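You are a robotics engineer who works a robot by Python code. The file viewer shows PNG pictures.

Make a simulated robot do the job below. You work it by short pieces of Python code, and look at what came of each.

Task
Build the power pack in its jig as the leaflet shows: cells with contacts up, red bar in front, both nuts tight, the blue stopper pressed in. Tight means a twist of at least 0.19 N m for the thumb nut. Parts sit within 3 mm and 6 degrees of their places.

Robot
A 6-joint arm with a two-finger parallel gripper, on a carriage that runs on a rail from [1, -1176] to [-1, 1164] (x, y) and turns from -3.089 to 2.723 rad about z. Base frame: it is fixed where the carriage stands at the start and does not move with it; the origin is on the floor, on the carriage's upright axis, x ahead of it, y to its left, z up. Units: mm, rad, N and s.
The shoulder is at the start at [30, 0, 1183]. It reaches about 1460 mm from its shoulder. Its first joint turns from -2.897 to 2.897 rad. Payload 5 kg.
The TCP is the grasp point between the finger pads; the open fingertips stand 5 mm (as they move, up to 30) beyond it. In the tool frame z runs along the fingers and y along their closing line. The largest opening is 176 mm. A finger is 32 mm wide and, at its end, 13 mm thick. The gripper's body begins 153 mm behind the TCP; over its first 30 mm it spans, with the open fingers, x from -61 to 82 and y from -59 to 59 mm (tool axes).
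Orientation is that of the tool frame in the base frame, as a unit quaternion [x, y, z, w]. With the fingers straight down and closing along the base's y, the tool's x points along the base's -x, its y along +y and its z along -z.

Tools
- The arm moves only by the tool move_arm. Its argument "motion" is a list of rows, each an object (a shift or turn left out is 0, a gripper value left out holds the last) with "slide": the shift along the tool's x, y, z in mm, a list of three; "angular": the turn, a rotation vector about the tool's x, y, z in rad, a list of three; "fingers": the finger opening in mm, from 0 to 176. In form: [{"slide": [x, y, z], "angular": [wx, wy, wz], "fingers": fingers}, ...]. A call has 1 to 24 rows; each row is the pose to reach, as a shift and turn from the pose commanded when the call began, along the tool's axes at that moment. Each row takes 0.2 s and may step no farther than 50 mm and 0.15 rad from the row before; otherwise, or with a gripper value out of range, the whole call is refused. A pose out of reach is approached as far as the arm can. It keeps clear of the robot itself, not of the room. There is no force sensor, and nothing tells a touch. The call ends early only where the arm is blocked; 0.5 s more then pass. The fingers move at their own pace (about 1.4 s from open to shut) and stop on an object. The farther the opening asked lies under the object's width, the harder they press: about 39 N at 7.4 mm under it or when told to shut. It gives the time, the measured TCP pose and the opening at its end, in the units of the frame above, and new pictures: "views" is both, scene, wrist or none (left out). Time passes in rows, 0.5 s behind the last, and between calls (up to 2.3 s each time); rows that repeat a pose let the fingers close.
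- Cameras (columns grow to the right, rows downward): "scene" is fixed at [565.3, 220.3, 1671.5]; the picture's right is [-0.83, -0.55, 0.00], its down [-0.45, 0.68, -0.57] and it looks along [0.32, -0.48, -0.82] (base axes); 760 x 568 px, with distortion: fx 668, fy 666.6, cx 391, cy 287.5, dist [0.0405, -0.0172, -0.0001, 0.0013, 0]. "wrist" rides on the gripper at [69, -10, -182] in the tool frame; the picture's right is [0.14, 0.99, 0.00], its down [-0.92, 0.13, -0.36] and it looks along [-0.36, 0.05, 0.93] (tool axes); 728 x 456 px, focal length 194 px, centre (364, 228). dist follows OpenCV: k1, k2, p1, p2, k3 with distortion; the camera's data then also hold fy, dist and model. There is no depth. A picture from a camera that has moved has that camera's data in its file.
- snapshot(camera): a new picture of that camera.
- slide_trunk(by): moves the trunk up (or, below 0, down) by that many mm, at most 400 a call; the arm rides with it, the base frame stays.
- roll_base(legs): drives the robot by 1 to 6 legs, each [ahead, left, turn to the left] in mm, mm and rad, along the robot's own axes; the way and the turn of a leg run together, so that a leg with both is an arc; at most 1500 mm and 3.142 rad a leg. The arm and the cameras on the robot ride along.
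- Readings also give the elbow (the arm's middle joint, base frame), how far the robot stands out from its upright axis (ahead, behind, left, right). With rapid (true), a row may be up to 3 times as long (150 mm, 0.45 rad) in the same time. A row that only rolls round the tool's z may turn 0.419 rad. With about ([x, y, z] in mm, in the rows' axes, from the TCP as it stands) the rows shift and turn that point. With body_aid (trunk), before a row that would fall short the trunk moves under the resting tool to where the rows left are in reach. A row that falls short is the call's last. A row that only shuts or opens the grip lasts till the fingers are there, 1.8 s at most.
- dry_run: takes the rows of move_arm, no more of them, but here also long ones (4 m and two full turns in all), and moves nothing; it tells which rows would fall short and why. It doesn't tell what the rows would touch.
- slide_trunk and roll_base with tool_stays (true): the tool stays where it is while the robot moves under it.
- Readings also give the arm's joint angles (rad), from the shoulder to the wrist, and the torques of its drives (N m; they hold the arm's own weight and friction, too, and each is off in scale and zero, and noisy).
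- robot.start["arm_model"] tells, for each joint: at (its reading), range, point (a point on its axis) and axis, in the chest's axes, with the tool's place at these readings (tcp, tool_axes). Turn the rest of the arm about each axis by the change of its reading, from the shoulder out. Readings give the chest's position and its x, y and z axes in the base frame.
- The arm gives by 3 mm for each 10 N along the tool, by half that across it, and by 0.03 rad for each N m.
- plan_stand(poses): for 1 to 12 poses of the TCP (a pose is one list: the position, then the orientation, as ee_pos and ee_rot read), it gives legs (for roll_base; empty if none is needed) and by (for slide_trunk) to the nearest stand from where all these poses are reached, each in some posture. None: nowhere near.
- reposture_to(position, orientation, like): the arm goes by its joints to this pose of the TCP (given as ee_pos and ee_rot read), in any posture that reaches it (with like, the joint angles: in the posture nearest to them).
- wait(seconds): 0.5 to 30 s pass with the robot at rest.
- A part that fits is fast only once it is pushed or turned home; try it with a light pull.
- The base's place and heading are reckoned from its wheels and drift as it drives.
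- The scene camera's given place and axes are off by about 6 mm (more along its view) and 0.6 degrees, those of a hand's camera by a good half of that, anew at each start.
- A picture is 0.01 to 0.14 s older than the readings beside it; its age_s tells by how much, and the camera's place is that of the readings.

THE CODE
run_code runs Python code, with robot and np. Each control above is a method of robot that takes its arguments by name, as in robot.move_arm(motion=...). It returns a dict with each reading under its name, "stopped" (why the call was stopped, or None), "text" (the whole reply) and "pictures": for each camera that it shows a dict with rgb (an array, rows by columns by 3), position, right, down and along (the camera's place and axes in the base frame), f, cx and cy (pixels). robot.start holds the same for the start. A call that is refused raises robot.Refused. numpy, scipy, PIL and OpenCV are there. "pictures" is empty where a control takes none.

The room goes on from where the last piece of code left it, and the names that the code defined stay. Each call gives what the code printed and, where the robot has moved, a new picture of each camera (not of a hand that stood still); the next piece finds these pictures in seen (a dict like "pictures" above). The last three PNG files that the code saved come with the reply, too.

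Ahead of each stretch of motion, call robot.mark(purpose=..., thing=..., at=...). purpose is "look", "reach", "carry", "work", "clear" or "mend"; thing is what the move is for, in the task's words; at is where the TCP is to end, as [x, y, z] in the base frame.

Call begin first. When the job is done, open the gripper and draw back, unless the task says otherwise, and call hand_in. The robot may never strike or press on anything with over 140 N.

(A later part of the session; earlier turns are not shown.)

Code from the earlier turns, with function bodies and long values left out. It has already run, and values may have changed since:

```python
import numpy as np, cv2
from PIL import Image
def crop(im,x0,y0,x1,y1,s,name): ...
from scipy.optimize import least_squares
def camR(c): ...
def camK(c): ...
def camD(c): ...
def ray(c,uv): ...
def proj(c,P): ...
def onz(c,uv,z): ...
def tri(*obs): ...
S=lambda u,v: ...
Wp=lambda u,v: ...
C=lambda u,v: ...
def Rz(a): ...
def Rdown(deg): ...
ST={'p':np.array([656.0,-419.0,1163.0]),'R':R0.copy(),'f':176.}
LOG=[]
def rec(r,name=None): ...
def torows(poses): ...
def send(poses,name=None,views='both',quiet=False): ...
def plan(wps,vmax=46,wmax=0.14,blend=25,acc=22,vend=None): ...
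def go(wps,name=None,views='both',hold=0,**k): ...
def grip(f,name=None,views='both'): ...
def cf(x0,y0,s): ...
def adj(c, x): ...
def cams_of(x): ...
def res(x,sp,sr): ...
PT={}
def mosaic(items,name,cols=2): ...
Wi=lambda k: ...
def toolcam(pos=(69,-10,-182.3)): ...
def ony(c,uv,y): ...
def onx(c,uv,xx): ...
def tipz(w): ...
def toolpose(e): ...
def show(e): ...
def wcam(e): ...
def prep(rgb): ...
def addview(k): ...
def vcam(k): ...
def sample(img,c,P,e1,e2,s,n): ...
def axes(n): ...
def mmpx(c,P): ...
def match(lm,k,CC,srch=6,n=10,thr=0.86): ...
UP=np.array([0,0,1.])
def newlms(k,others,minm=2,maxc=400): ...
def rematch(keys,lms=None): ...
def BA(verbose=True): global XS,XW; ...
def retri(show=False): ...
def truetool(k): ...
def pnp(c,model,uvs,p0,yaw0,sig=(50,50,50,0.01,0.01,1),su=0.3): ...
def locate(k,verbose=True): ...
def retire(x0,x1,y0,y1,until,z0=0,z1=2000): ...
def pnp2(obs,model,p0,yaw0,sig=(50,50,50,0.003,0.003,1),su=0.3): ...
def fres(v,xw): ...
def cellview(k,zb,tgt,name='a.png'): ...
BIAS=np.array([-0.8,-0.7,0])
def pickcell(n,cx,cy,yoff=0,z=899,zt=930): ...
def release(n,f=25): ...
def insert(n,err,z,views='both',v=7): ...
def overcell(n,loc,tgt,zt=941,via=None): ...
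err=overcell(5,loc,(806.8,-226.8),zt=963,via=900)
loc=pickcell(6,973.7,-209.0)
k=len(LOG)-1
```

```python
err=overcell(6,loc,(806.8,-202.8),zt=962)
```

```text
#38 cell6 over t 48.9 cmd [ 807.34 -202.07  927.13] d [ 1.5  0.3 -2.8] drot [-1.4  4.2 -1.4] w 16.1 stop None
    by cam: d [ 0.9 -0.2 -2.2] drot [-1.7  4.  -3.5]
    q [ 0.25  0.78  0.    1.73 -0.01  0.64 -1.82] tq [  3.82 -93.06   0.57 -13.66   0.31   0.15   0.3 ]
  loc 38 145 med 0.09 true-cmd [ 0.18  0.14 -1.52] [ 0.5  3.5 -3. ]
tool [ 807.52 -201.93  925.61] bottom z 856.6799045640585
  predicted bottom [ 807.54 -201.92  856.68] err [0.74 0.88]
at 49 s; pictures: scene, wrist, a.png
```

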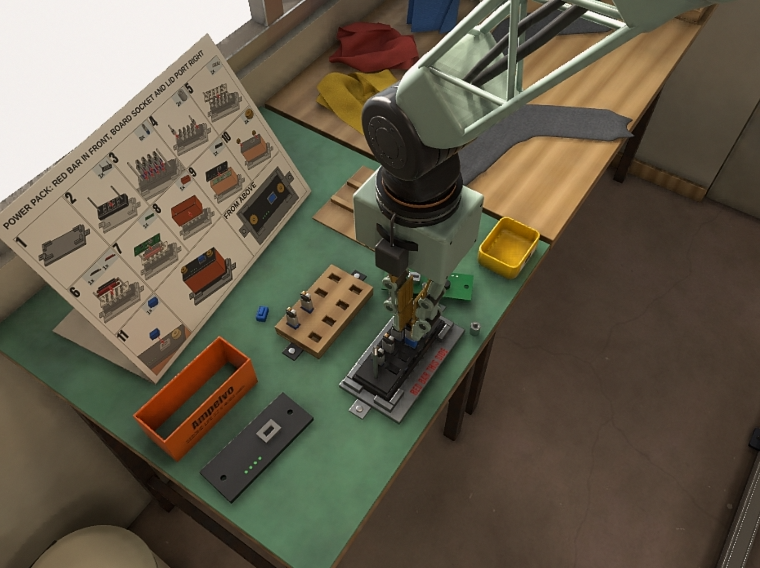

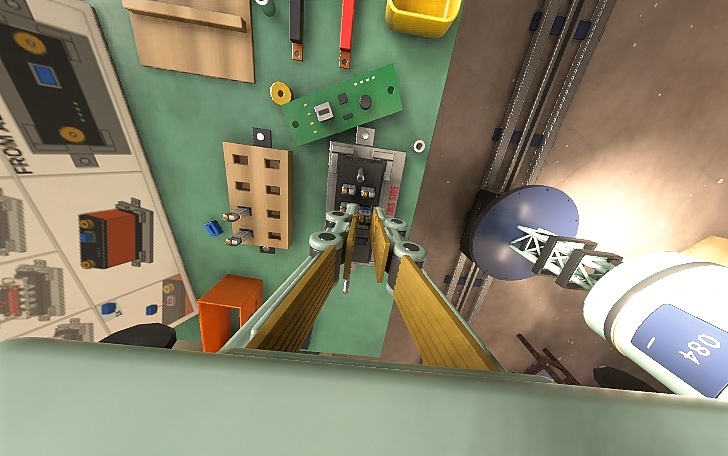

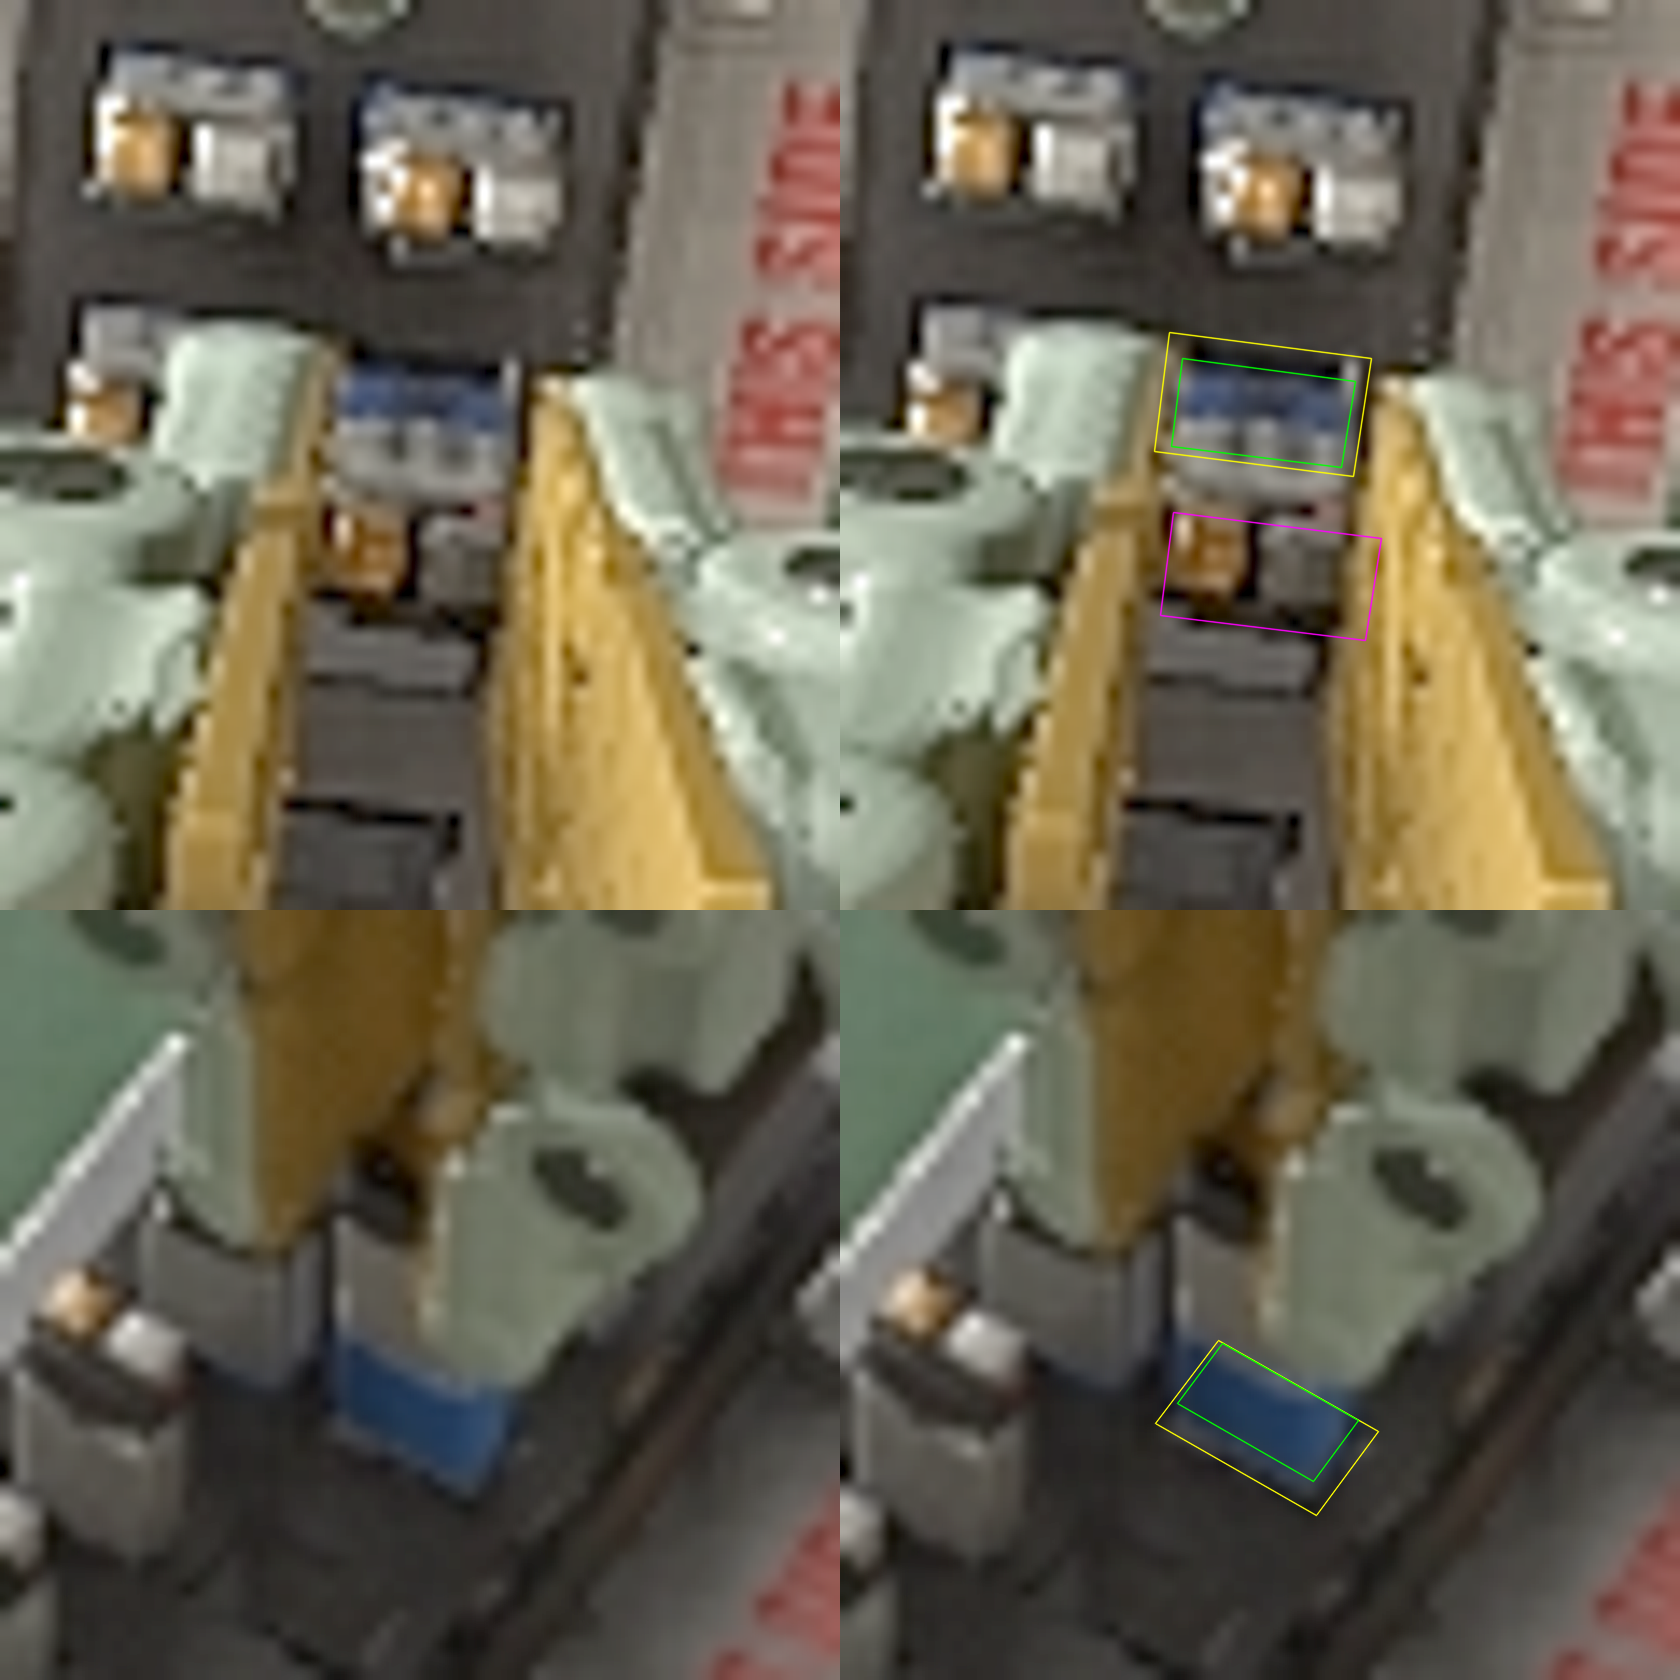

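```python
insert(6,err,914.5);release(6)
loc=pickcell(7,973.7,-175.0)
k=len(LOG)-1
mosaic([(Wi(k),440,150,540,280,7),(LOG[k]['pics']['scene']['rgb'],360,290,460,400,8)],'b.png')
err=overcell(7,loc,(806.8,-178.8),zt=962)
```

```text
#39 cell6 in t 49.8 cmd [ 806.83 -202.68  914.5 ] d [ 0.1  0.8 -0.7] drot [-4.2  1.4 -2.8] w 16.1 stop None
    by cam: d [-0.  -0.2  0.6] drot [-3.   2.  -4.1]
    q [ 0.25  0.8   0.    1.73 -0.01  0.61 -1.81] tq [  1.86 -95.11  -0.34 -14.93   0.87   0.27  -0.26]
  loc 39 134 med 0.10 true-cmd [ 0.06  0.27 -0.24] [-1.6  2.  -3.7]
#40 cell6 release t 50.8 cmd [ 806.83 -202.68  914.5 ] d [ 0.1  1.1 -0.6] drot [-4.2 -4.2 -2.8] w 25.5 stop None
    q [ 0.25  0.79  0.    1.74 -0.    0.61 -1.82] tq [  4.5  -94.95  -0.25 -12.89   0.63   0.01  -0.03]
#41 cell7 down t 53.0 cmd [ 974.5 -174.3  899. ] d [ 0.8 -1.2 -0.2] drot [ 0.   0.  -2.8] w 25.1 stop None
    q [ 0.18  1.    0.    1.26 -0.    0.88 -1.75] tq [   3.22 -107.29    0.7   -17.84    0.42    0.2    -0.06]
#42 cell7 grip t 53.7 cmd [ 974.5 -174.3  899. ] d [ 0.6 -0.3 -0.5] drot [ 0.   0.  -2.8] w 16.5 stop None
    by cam: d [0.2 1.1 0.7] drot [ 0.9 -0.5 -3.3]
    q [ 0.18  1.    0.    1.27 -0.    0.88 -1.75] tq [   3.12 -109.48   -0.38  -19.26    0.5    -0.04   -0.14]
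  loc 42 130 med 0.14 true-cmd [ 0.31 -0.31 -0.37] [ 1.4 -0.2 -2.7]
  cell bottom in tool [ 0.48  0.01 68.93]
#43 cell7 over t 56.2 cmd [ 807.61 -177.62  927.13] d [ 0.6  0.4 -0.6] drot [ 0.   0.  -2.8] w 16.5 stop None
    by cam: d [-1.3 -0.4 -0.9] drot [ 2.2  1.9 -2.8]
    q [ 0.23  0.78  0.    1.74 -0.    0.62 -1.79] tq [  4.48 -93.94   1.   -13.85   0.32   0.17  -0.11]
  loc 43 142 med 0.08 true-cmd [-0.03 -0.79 -1.12] [ 2.   0.8 -2.9]
tool [ 807.59 -178.4   926.02] bottom z 857.0849752242447
  predicted bottom [ 807.52 -178.75  857.08] err [0.72 0.05]
at 56 s; pictures: scene, wrist, b.png, a.png
```

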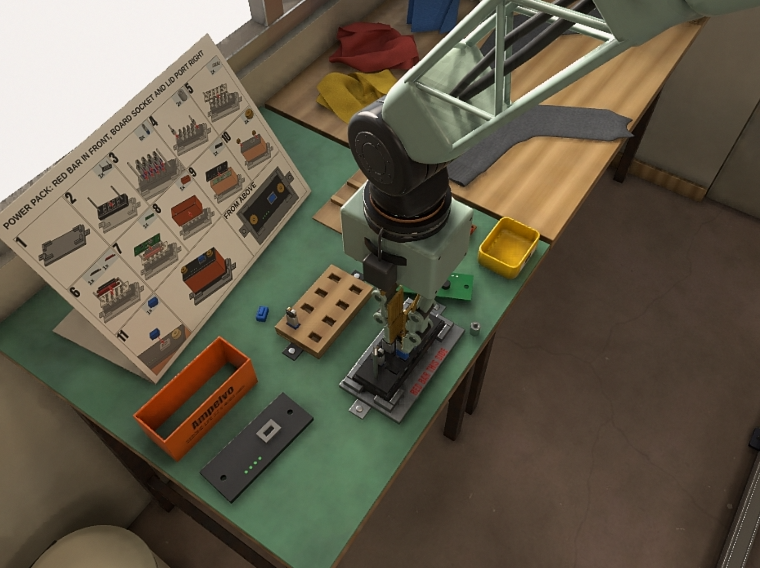

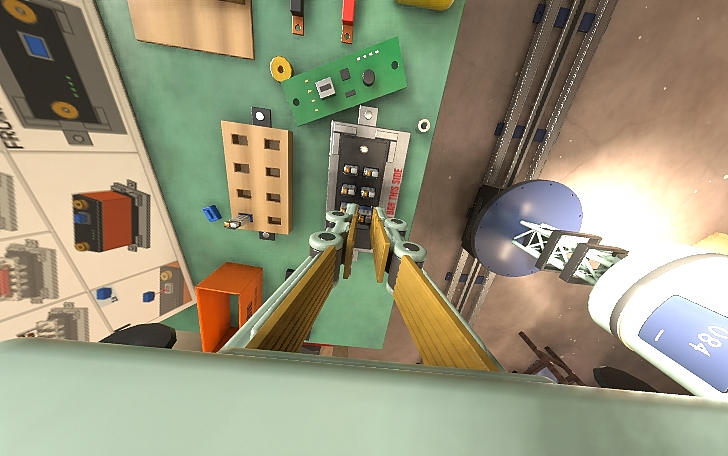

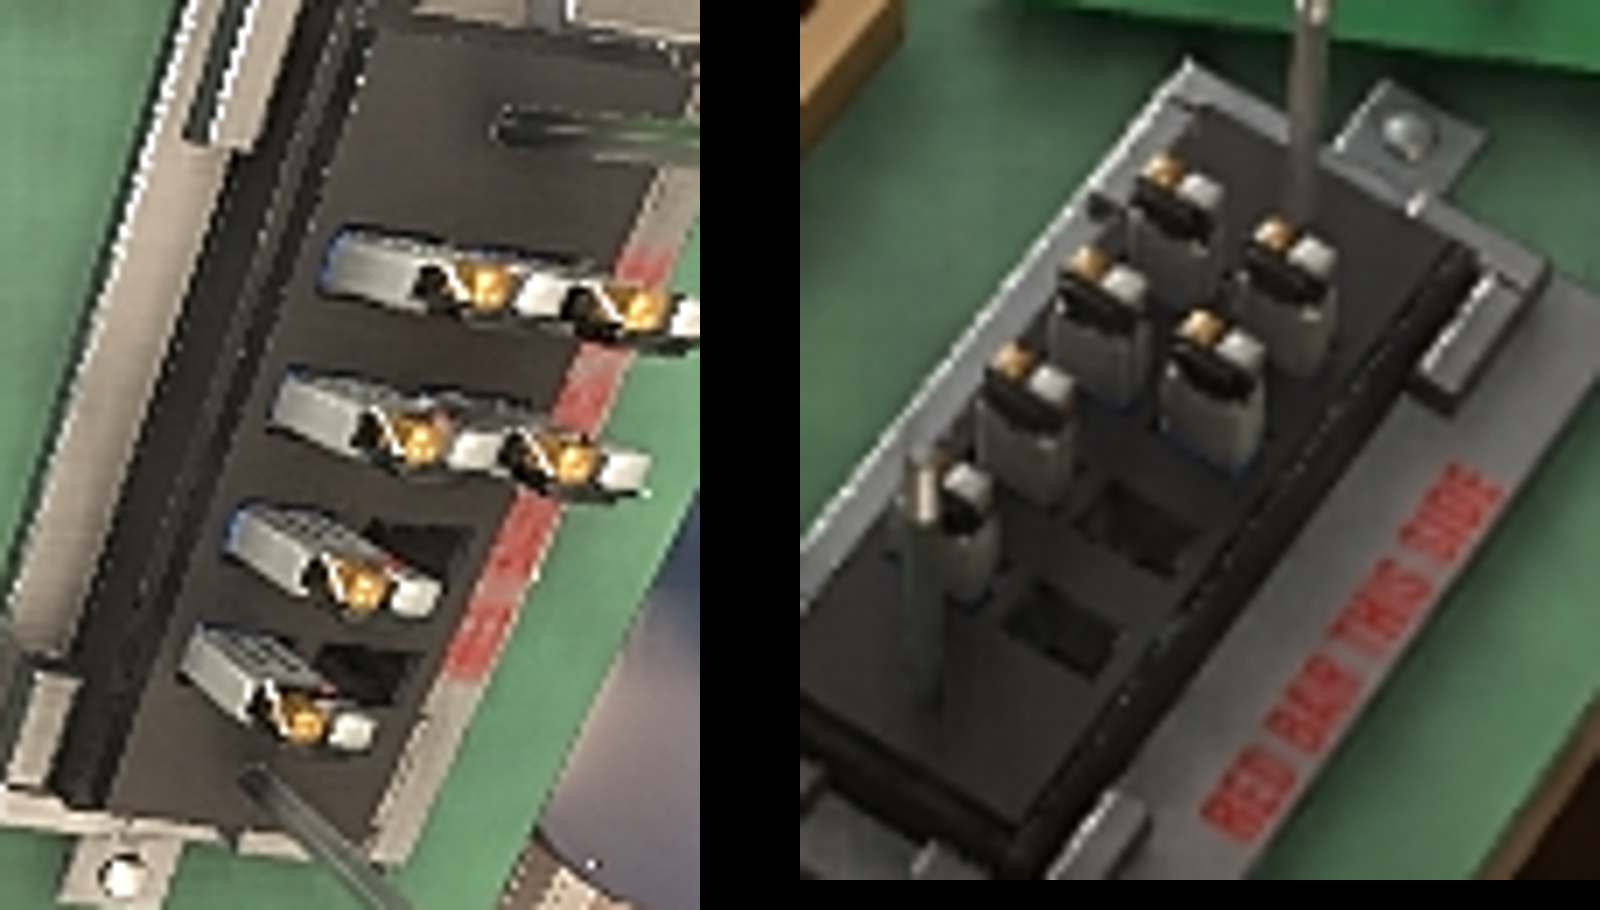

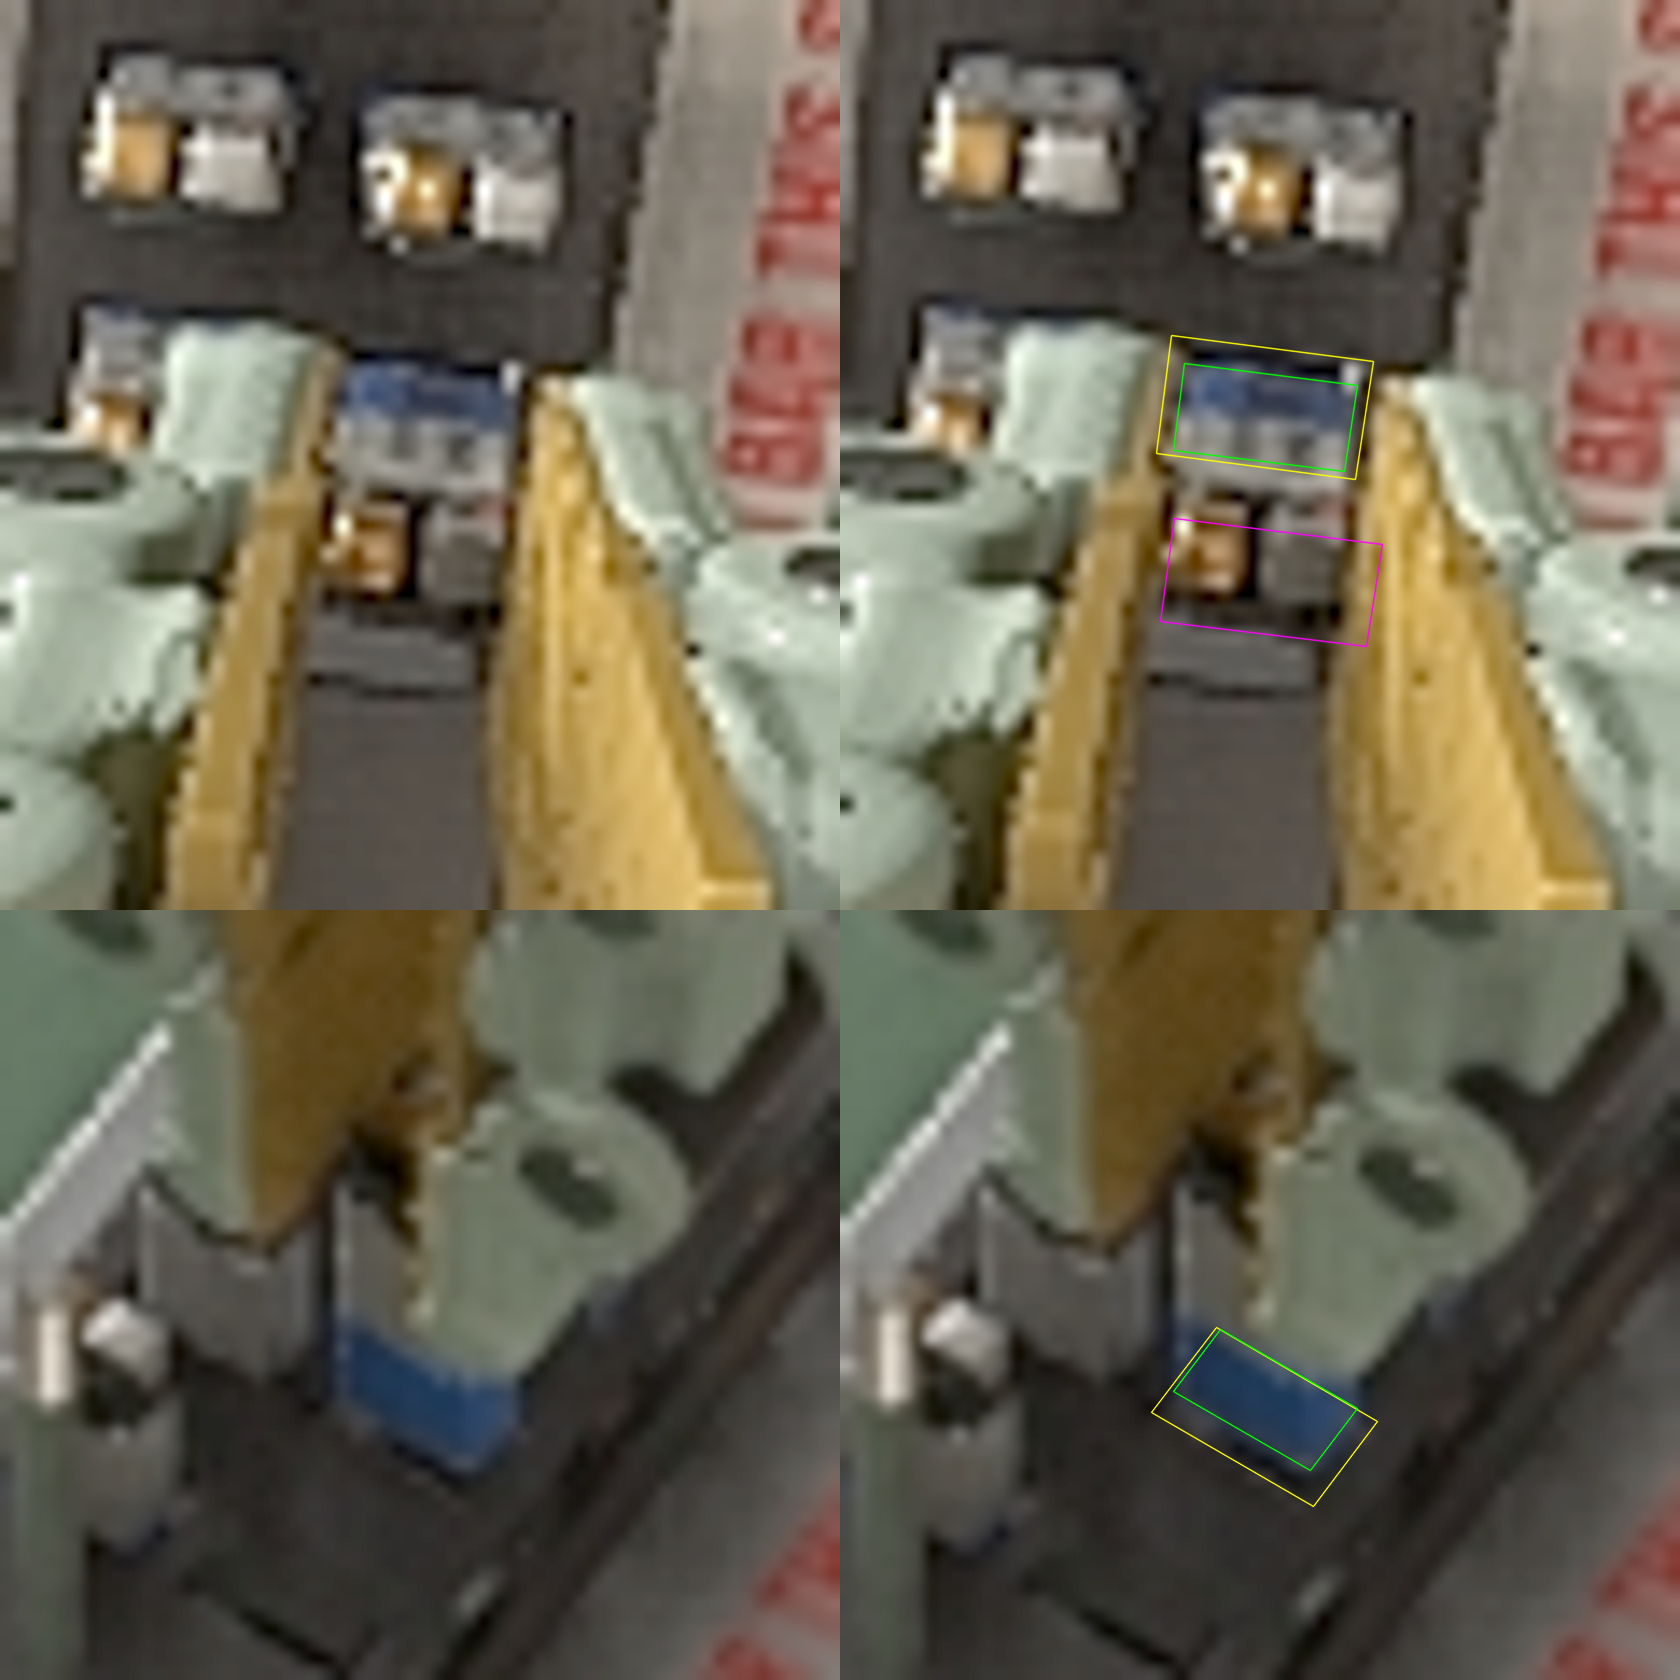

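```python
insert(7,err,914.5);release(7)
loc=pickcell(8,973.7,-141.0,yoff=-3)
err=overcell(8,loc,(806.8,-154.8),zt=962,via=900)
Image.open('a.png').crop((840,200,1680,1680)).resize((560,986)).save('a.png')
```

```text
#44 cell7 in t 57.0 cmd [ 807.11 -177.66  914.5 ] d [ 0.7 -0.4 -0.3] drot [ 0.   0.  -2.8] w 16.5 stop None
    by cam: d [-0.7 -0.3  1.4] drot [ 0.3 -1.3 -5.2]
    q [ 0.22  0.79  0.    1.75 -0.    0.6  -1.79] tq [  3.9  -93.65   0.77 -14.05   0.44  -0.14  -0.1 ]
  loc 44 139 med 0.09 true-cmd [-0.48 -0.06  0.02] [ 1.1  0.  -2.5]
#45 cell7 release t 57.5 cmd [ 807.11 -177.66  914.5 ] d [ 0.7 -0.4 -0.3] drot [ 0.   0.  -2.8] w 25.2 stop None
    q [ 0.22  0.79  0.    1.75 -0.    0.6  -1.79] tq [  3.79 -94.28   1.07 -14.51   0.39  -0.07   0.  ]
#46 cell8 down t 59.6 cmd [ 974.5 -143.3  899. ] d [-0.9 -0.3  0.3] drot [-1.4  1.4 -2.8] w 25.2 stop None
    q [ 0.15  0.99  0.    1.28 -0.    0.87 -1.72] tq [   3.18 -108.58   -0.18  -18.18    0.39   -0.02   -0.12]
#47 cell8 grip t 60.3 cmd [ 974.5 -143.3  899. ] d [-0.8 -0.3  0.5] drot [ 0.   0.  -2.8] w 16.7 stop None
    by cam: d [-0.4 -1.2  0.8] drot [-0.2  0.2 -3.4]
    q [ 0.15  0.99  0.    1.28 -0.    0.87 -1.72] tq [   3.49 -108.71   -0.12  -17.73    0.33    0.     -0.12]
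  loc 47 134 med 0.13 true-cmd [-0.06 -1.9   1.08] [ 0.5  0.4 -2.9]
  cell bottom in tool [-4.16 -0.02 70.38]
#48 cell8 over t 62.8 cmd [ 807.58 -158.26  928.58] d [-1.9  0.8 -1. ] drot [ 0.   0.  -2.8] w 16.7 stop None
    by cam: d [-2.1  1.   0.7] drot [-0.3  1.4 -2. ]
    q [ 0.2   0.77  0.    1.76 -0.    0.62 -1.77] tq [  4.21 -90.51   1.23 -13.65   0.53  -0.04   0.02]
  loc 48 144 med 0.08 true-cmd [-1.19  0.28 -0.06] [ 0.9  0.8 -2.9]
tool [ 806.39 -157.99  928.52] bottom z 858.1389811779015
  predicted bottom [ 806.36 -153.76  858.14] err [-0.44  1.04]
at 63 s; pictures: scene, wrist, a.png
```

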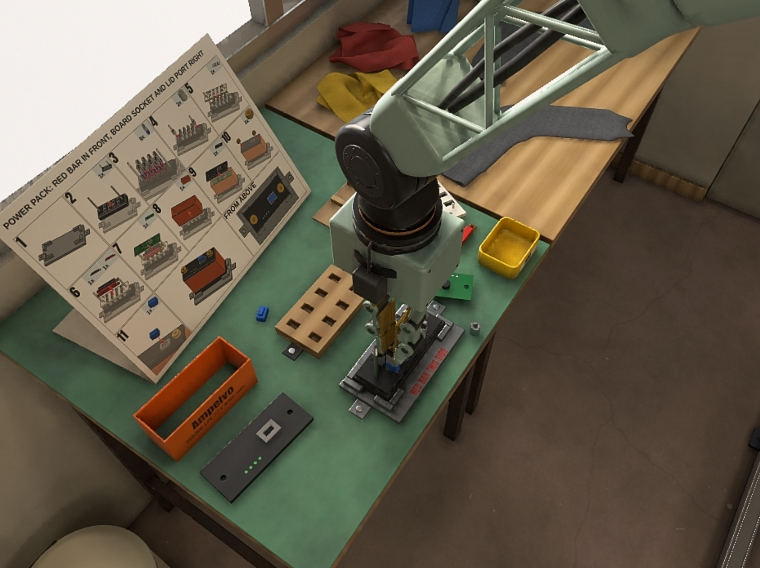

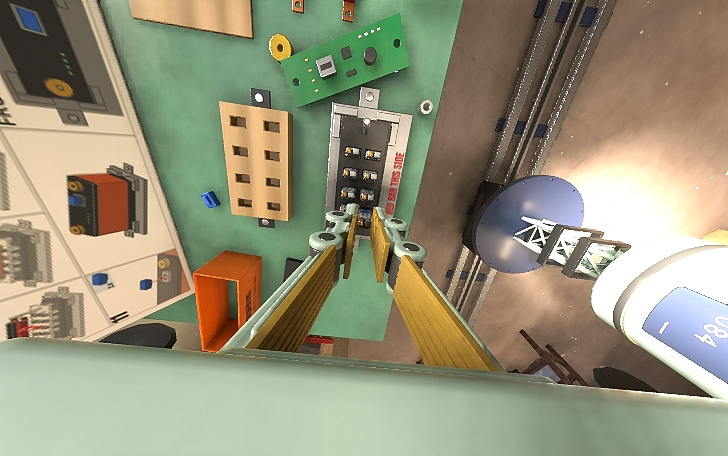

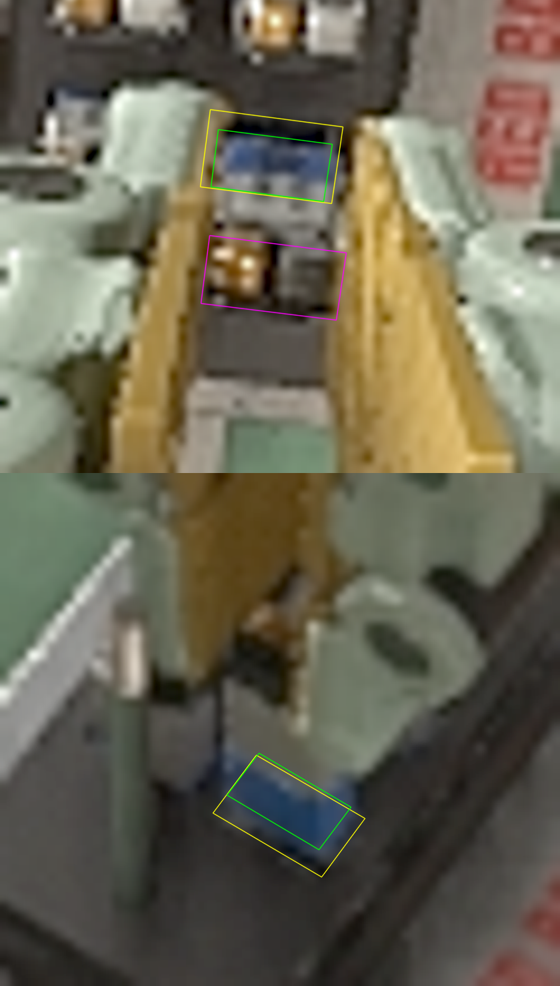

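```python
insert(8,err,914.5);release(8)
retire(915,990,-255,-130,9,843,900)
print(PT['spacerA'],PT['spacerB'])
robot.mark(purpose='reach',thing='spacer 1',at=[749,-298.8,859])
e=go([dict(p=[ST['p'][0],ST['p'][1],932],v=25,b=9),dict(p=[762,-195,930],b=25,f=27),dict(p=[749.8,-298.2,905],b=15),dict(p=[749.8,-298.2,880],v=18)],'spacerA hover')
k=len(LOG)-1;c=locate(k)
mosaic([(Wi(k),335,180,405,250,9),(LOG[k]['pics']['scene']['rgb'],355,275,495,415,6)],'a.png')
print(proj(c,PT['spacerA']),(proj(c,PT['spacerA'])-[335,180])*9)
```

```text
#49 cell8 in t 63.7 cmd [ 807.89 -158.99  914.5 ] d [ 0.7  1.3 -0.9] drot [-1.4  1.4 -2.8] w 16.7 stop None
    by cam: d [-0.2  0.8 -0.2] drot [-1.   1.9 -4.5]
    q [ 0.2   0.79  0.    1.76 -0.01  0.6  -1.76] tq [  2.41 -93.04   1.19 -14.7    0.6   -0.13  -0.12]
  loc 49 135 med 0.09 true-cmd [-0.31  0.47 -0.4 ] [ 0.3  1.6 -2.7]
#50 cell8 release t 64.2 cmd [ 807.89 -158.99  914.5 ] d [ 0.8  1.3 -0.9] drot [-1.4  1.4 -2.8] w 24.4 stop None
    q [ 0.2   0.79  0.    1.76 -0.    0.6  -1.76] tq [  3.9  -92.71   1.62 -14.     0.48  -0.2   -0.14]
[ 749.08 -289.48  838.11] [ 939.92 -404.67  838.8 ]
#51 spacerA hover t 66.1 cmd [ 749.8 -298.2  880. ] d [-1.6  0.  -1. ] drot [ 7.1  1.4 -2.8] w 26.4 stop None
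    by cam: d [-0.1 -2.6 -0.7] drot [ 6.3 -0.4 -2.2]
    q [ 0.4   0.82  0.    1.8   0.01  0.53 -1.98] tq [  3.24 -91.7   -0.56 -13.16   0.55   0.03   0.06]
  loc 51 64 med 0.16 true-cmd [-0.85 -0.45 -0.78] [ 9.1  1.6 -2.6]
[[363.75 223.31]] [[258.78 389.81]]
at 66 s; pictures: scene, wrist, a.png
```

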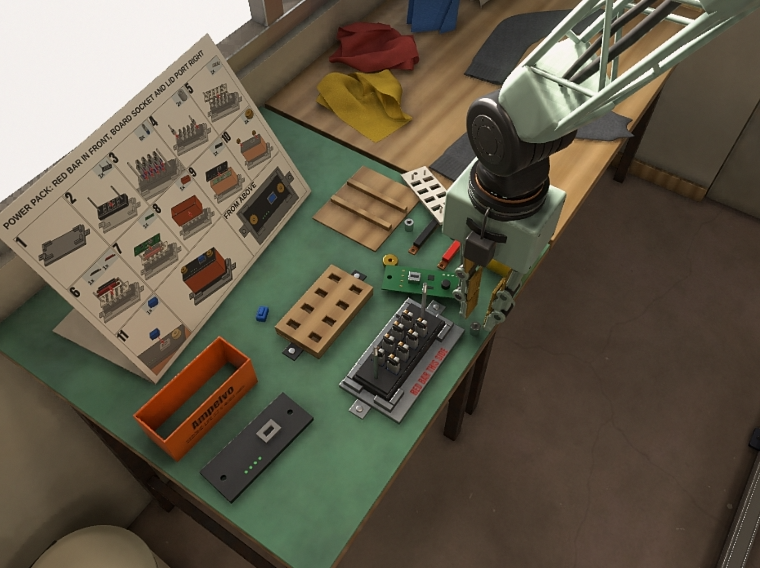

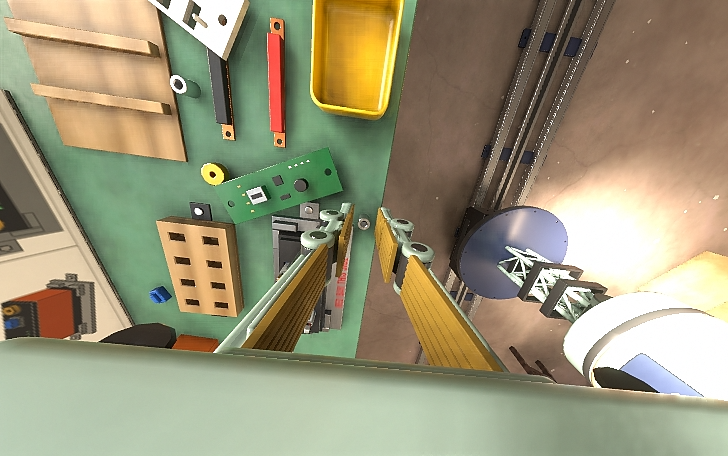

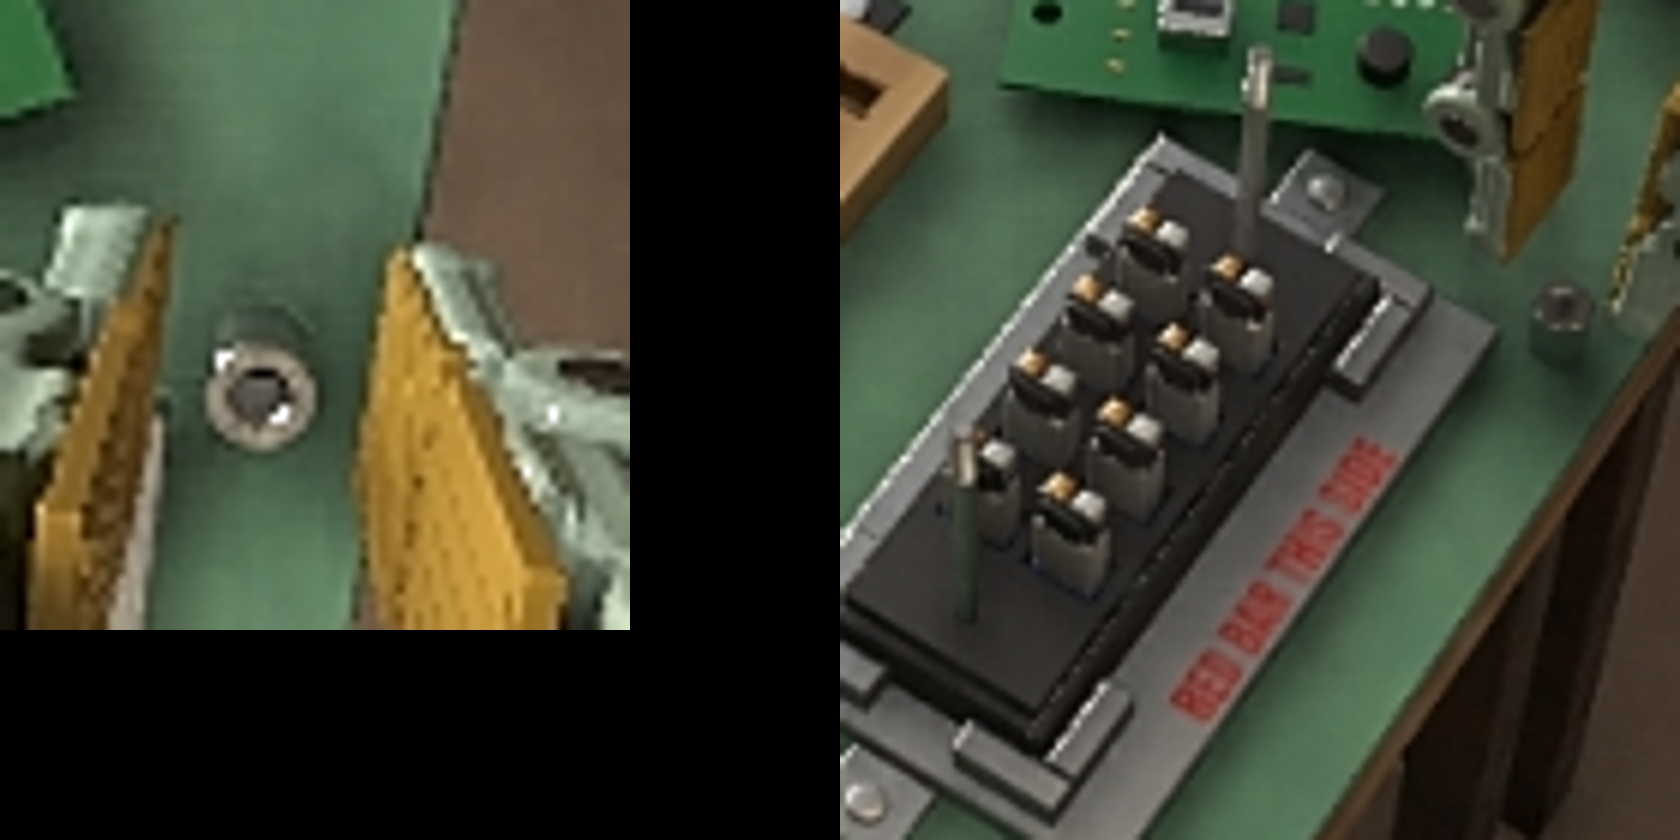

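```python
from scipy.ndimage import map_coordinates
def edgeimg(rgb): return cv2.GaussianBlur(np.sqrt(rgb.astype(np.float32)/255+0.02),(0,0),0.5)
def edgefit(views,fn,x0,sig,rng=(3,2,1.5,1.2),thr=0.02,su=0.3,masks=None,verbose=True):
    x=np.array(x0,float);x0=x.copy();ims=[edgeimg(r) for c,r in views]
    for R_ in rng:
        data=[]
        for vi,((c,_),im) in enumerate(zip(views,ims)):
            P,T=fn(x,c);uv=proj(c,P);t=proj(c,P+0.1*T)-uv;t/=np.linalg.norm(t,axis=1)[:,None]+1e-12;n=np.c_[-t[:,1],t[:,0]]
            s=np.arange(-R_-0.5,R_+0.51,0.1)
            prof=0
            for a in (-0.6,0,0.6):
                q=uv[:,None,:]+a*t[:,None,:]+s[None,:,None]*n[:,None,:]-0.5
                prof=prof+np.stack([map_coordinates(im[...,ch],[q[...,1],q[...,0]],order=3,mode='nearest',prefilter=True) if False else cv2.remap(im[...,ch],q[...,0].astype(np.float32),q[...,1].astype(np.float32),cv2.INTER_CUBIC) for ch in range(3)],-1)/3
            g=np.linalg.norm(prof[:,10:]-prof[:,:-10],axis=-1);ss=s[5:-5]
            j=(g*np.exp(-0.5*(ss/(R_*1.2))**2)).argmax(1)
            for _ in range(8):
                ii=np.arange(len(j));jp=np.minimum(j+1,len(ss)-1);jm=np.maximum(j-1,0);j=np.where(g[ii,jp]>g[ii,j],jp,np.where(g[ii,jm]>g[ii,j],jm,j))
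            ok=(g[np.arange(len(j)),j]>thr)&(j>0)&(j<len(ss)-1)&(uv[:,0]>3)&(uv[:,1]>3)&(uv[:,0]<im.shape[1]-3)&(uv[:,1]<im.shape[0]-3)
            if masks and masks[vi] is not None:
                u=np.clip(uv.astype(int),0,[im.shape[1]-1,im.shape[0]-1]);ok&=masks[vi][u[:,1],u[:,0]]==0
            data.append((c,ok,(uv+ss[j][:,None]*n)[ok],n[ok]))
        def rs(x):
            r=[]
            for c,ok,u,n in data:
                q=((proj(c,fn(x,c)[0])[ok]-u)*n).sum(1)/su;r.append(np.sign(q)*np.sqrt(2*np.log1p(q*q/2))*0.6)
            return np.concatenate(r+[(x-x0)/np.array(sig)])
        o=least_squares(rs,x,x_scale=np.minimum(np.array(sig),1));x=o.x
    if verbose:
        sd=np.sqrt(np.diag(np.linalg.inv(o.jac.T@o.jac)));print('  fit',np.array2string(x,precision=3),'sd',np.array2string(sd,precision=3),'n',[int(d[1].sum()) for d in data],'med',np.median(np.abs(o.fun[:-len(x)])).round(2))
    return x
def overlay(c,rgb,P,box=None,s=8,gam=0.8):
    uv=proj(c,P)
    if box is None: box=[max(int(uv[:,0].min())-8,0),max(int(uv[:,1].min())-8,0),min(int(uv[:,0].max())+9,rgb.shape[1]),min(int(uv[:,1].max())+9,rgb.shape[0])]
    x0,y0,x1,y1=box;im=np.array(Image.fromarray(rgb[y0:y1,x0:x1]).resize((int((x1-x0)*s),int((y1-y0)*s)),Image.BICUBIC));im=(255*(im/255.)**gam).astype(np.uint8)
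    for u in (uv-[x0,y0])*s: cv2.circle(im,(int(round(u[0])),int(round(u[1]))),1,(255,0,255),-1)
    return im
def tile(ims,name):
    h=max(i.shape[0] for i in ims);Image.fromarray(np.hstack([np.pad(i,((0,h-i.shape[0]),(0,4),(0,0))) for i in ims])).save(name)
def cyl(cx,cy,r,z0,z1,c,step=2):
    d=np.array([cx,cy])-c['position'][:2];d/=np.linalg.norm(d);n=np.array([-d[1],d[0]]);zz=np.arange(z0,z1,step)
    P=np.array([[cx+sg*r*n[0],cy+sg*r*n[1],z] for sg in (1,-1) for z in zz]);return P,np.tile(UP,(len(P),1))
def circ(cx,cy,z,r,n=24):
    a=np.arange(n)*2*np.pi/n;return np.c_[cx+r*np.cos(a),cy+r*np.sin(a),np.full(n,z)],np.c_[-np.sin(a),np.cos(a),0*a]
def cat(*l): return np.vstack([a[0] for a in l]),np.vstack([a[1] for a in l])
def WV(k): return (vcam(k),Wi(k))
def SV(k): return (vcam('S'),LOG[k]['pics']['scene']['rgb'])
robot.mark(purpose='reach',thing='spacer 1',at=[749,-298.5,859])
e=go(dict(p=[749.7,-298.0,859.7],v=10),'spacerA down',views='none')
e=grip(7,'spacerA grip');locate(len(LOG)-1)
STUD={}
for nm,y,vs in [('R',-250.5,[WV(k) for k in (9,16,22,37,42,47)]+[SV(47),SV(51)]),('L',-131.3,[WV(k) for k in (9,16,22,32,37,42,47)]+[SV(47),SV(51)])]:
    fn=lambda x,c:cyl(x[0],x[1],x[2],890,934,c)
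    STUD[nm]=edgefit(vs,fn,[818.8,y,3],[3,3,1],rng=(2,1.5,1.2))
tile([overlay(*WV(48),circ(*STUD['R'][:2],937,3)[0],s=12),overlay(*WV(47),cat(cyl(*STUD['R'],855,937,vcam(47)),circ(*STUD['R'][:2],937,3))[0],s=7),overlay(*SV(51),cat(cyl(*STUD['L'],855,937,vcam('S')),circ(*STUD['L'][:2],937,3))[0],s=9),
      overlay(*WV(len(LOG)-1),circ(748.8,-289,838.3,7.8)[0],s=12)],'a.png')
```

```text
#52 spacerA down t 67.1 cmd [ 749.7 -298.   859.7] d [-1.6  0.  -1.5] drot [ 4.2  1.4 -2.8] w 26.4 stop None
    q [ 0.39  0.84  0.    1.8   0.01  0.5  -1.97] tq [  4.54 -95.26   1.26 -13.02   0.39  -0.01  -0.11]
#53 spacerA grip t 67.9 cmd [ 749.7 -298.   859.7] d [-1.5  1.2  0. ] drot [ 4.2  1.4 -2.8] w 14.4 stop None
    by cam: d [-0.5  1.1 -0.5] drot [ 6.9  0.4 -3.1]
    q [ 0.39  0.84  0.    1.8   0.01  0.5  -1.97] tq [  2.13 -94.34  -0.13 -12.18   0.47   0.06   0.08]
  loc 53 49 med 0.22 true-cmd [-1.06  0.37 -0.24] [ 6.1 -0.1 -1.9]
  fit [ 818.25  -250.849    2.889] sd [0.093 0.03  0.029] n [42, 38, 44, 41, 43, 36, 44, 42] med 0.33
  fit [ 819.447 -131.319    2.855] sd [0.185 0.152 0.036] n [35, 36, 39, 40, 35, 43, 41, 39, 35] med 0.34
at 68 s; pictures: scene, wrist, a.png
```

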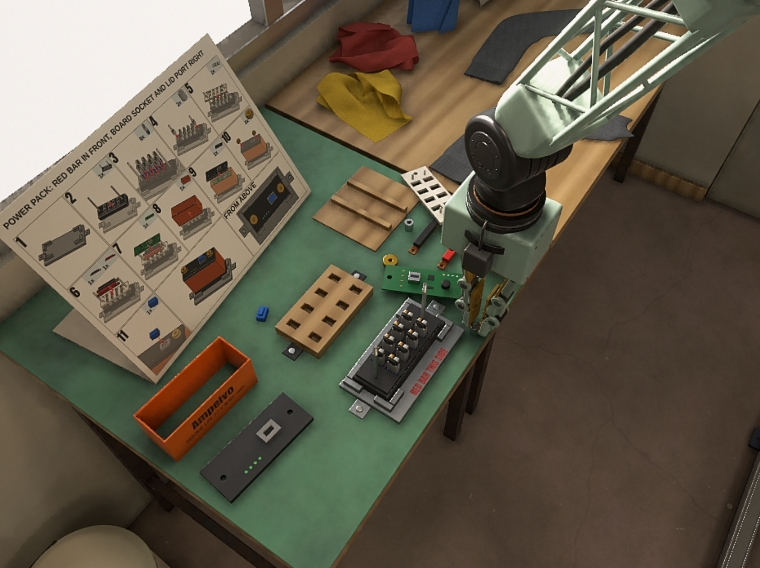

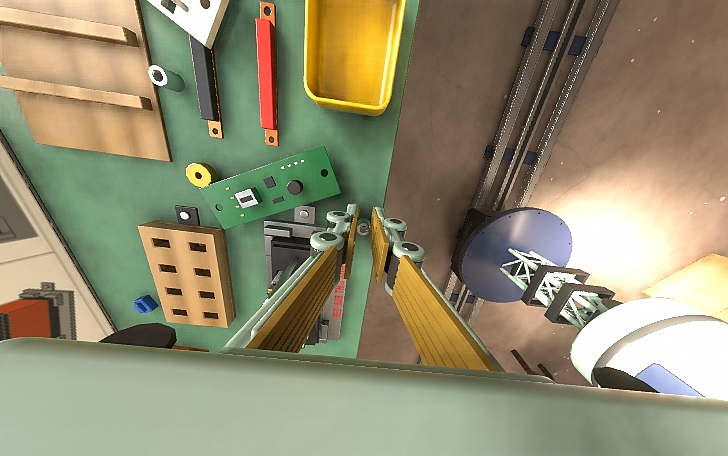

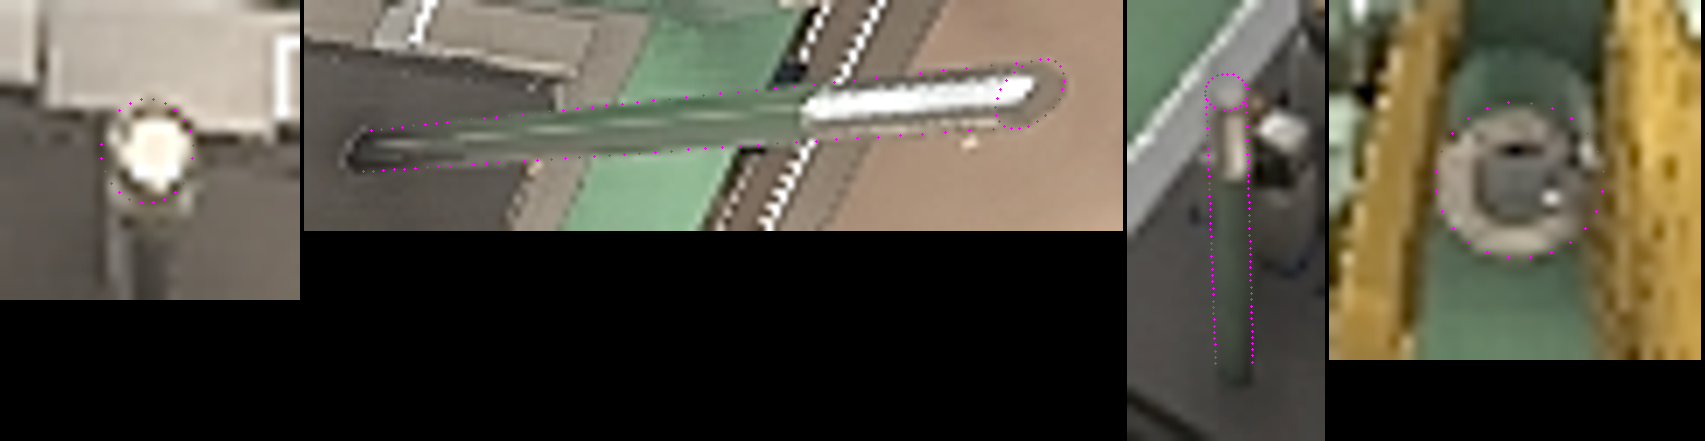

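```python
k=len(LOG)-1;retire(738,760,-300,-279,k-1)
def totool(k,P):
    p,R=truetool(k);return R.T@(np.array(P,float)-p)
def toworld(k,L):
    p,R=truetool(k);return p+R@np.array(L,float)
xs=edgefit([WV(k)],lambda x,c:cat(circ(x[0],x[1],838.3,x[2]),circ(x[0],x[1],838.3,x[3],16)),[748.8,-289,7.5,4],[2,2,.5,.5],rng=(1.5,1.2))
locT=totool(k,[xs[0],xs[1],838.3]);locB=totool(k,[xs[0],xs[1],823]);print(locT,locB)
t=np.array([*STUD['R'][:2],940.5])-Rdown(90)@locB-BIAS
robot.mark(purpose='carry',thing='spacer 1 onto the right stud',at=[t[0],t[1],890])
e=go([dict(p=[752,-297,935],v=35,b=20),dict(p=[775,-283,988],b=20),dict(p=[t[0],t[1],988],b=8),dict(p=t,v=10)],'spacerA over')
k=len(LOG)-1;locate(k);b=toworld(k,locB);print('bottom',b,b[:2]-STUD['R'][:2])
tp=toworld(k,locT)
tile([overlay(*WV(k),cat(circ(*tp,7.5),circ(*b,7.5),circ(*STUD['R'][:2],936.5,3,10))[0],box=[340,195,390,255],s=12),overlay(*SV(k),cat(circ(*b,7.5),circ(*STUD['R'][:2],936.5,3,10))[0],box=[395,255,455,315],s=12)],'a.png')
```

```text
fit [ 748.956 -288.598    7.272    4.323] sd [0.179 0.148 0.142 0.171] n [36] med 0.25
[-8.9  -0.3  21.21] [-8.81 -0.29 36.51]
#54 spacerA over t 69.7 cmd [ 818.76 -258.96  977.01] d [ 1.4  1.1 -0.1] drot [ 4.2 -1.4 -2.8] w 14.4 stop None
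    by cam: d [ 0.6  0.1 -1. ] drot [ 6.2 -1.2 -2.1]
    q [ 0.32  0.76  0.    1.64  0.01  0.75 -1.89] tq [  4.02 -95.36   0.22 -16.39   0.39  -0.04   0.04]
  loc 54 144 med 0.09 true-cmd [ 1.16  0.27 -0.5 ] [ 6.6 -0.7 -1.9]
bottom [ 820.25 -249.63  940.06] [2.   1.21]
at 70 s; pictures: scene, wrist, a.png
```

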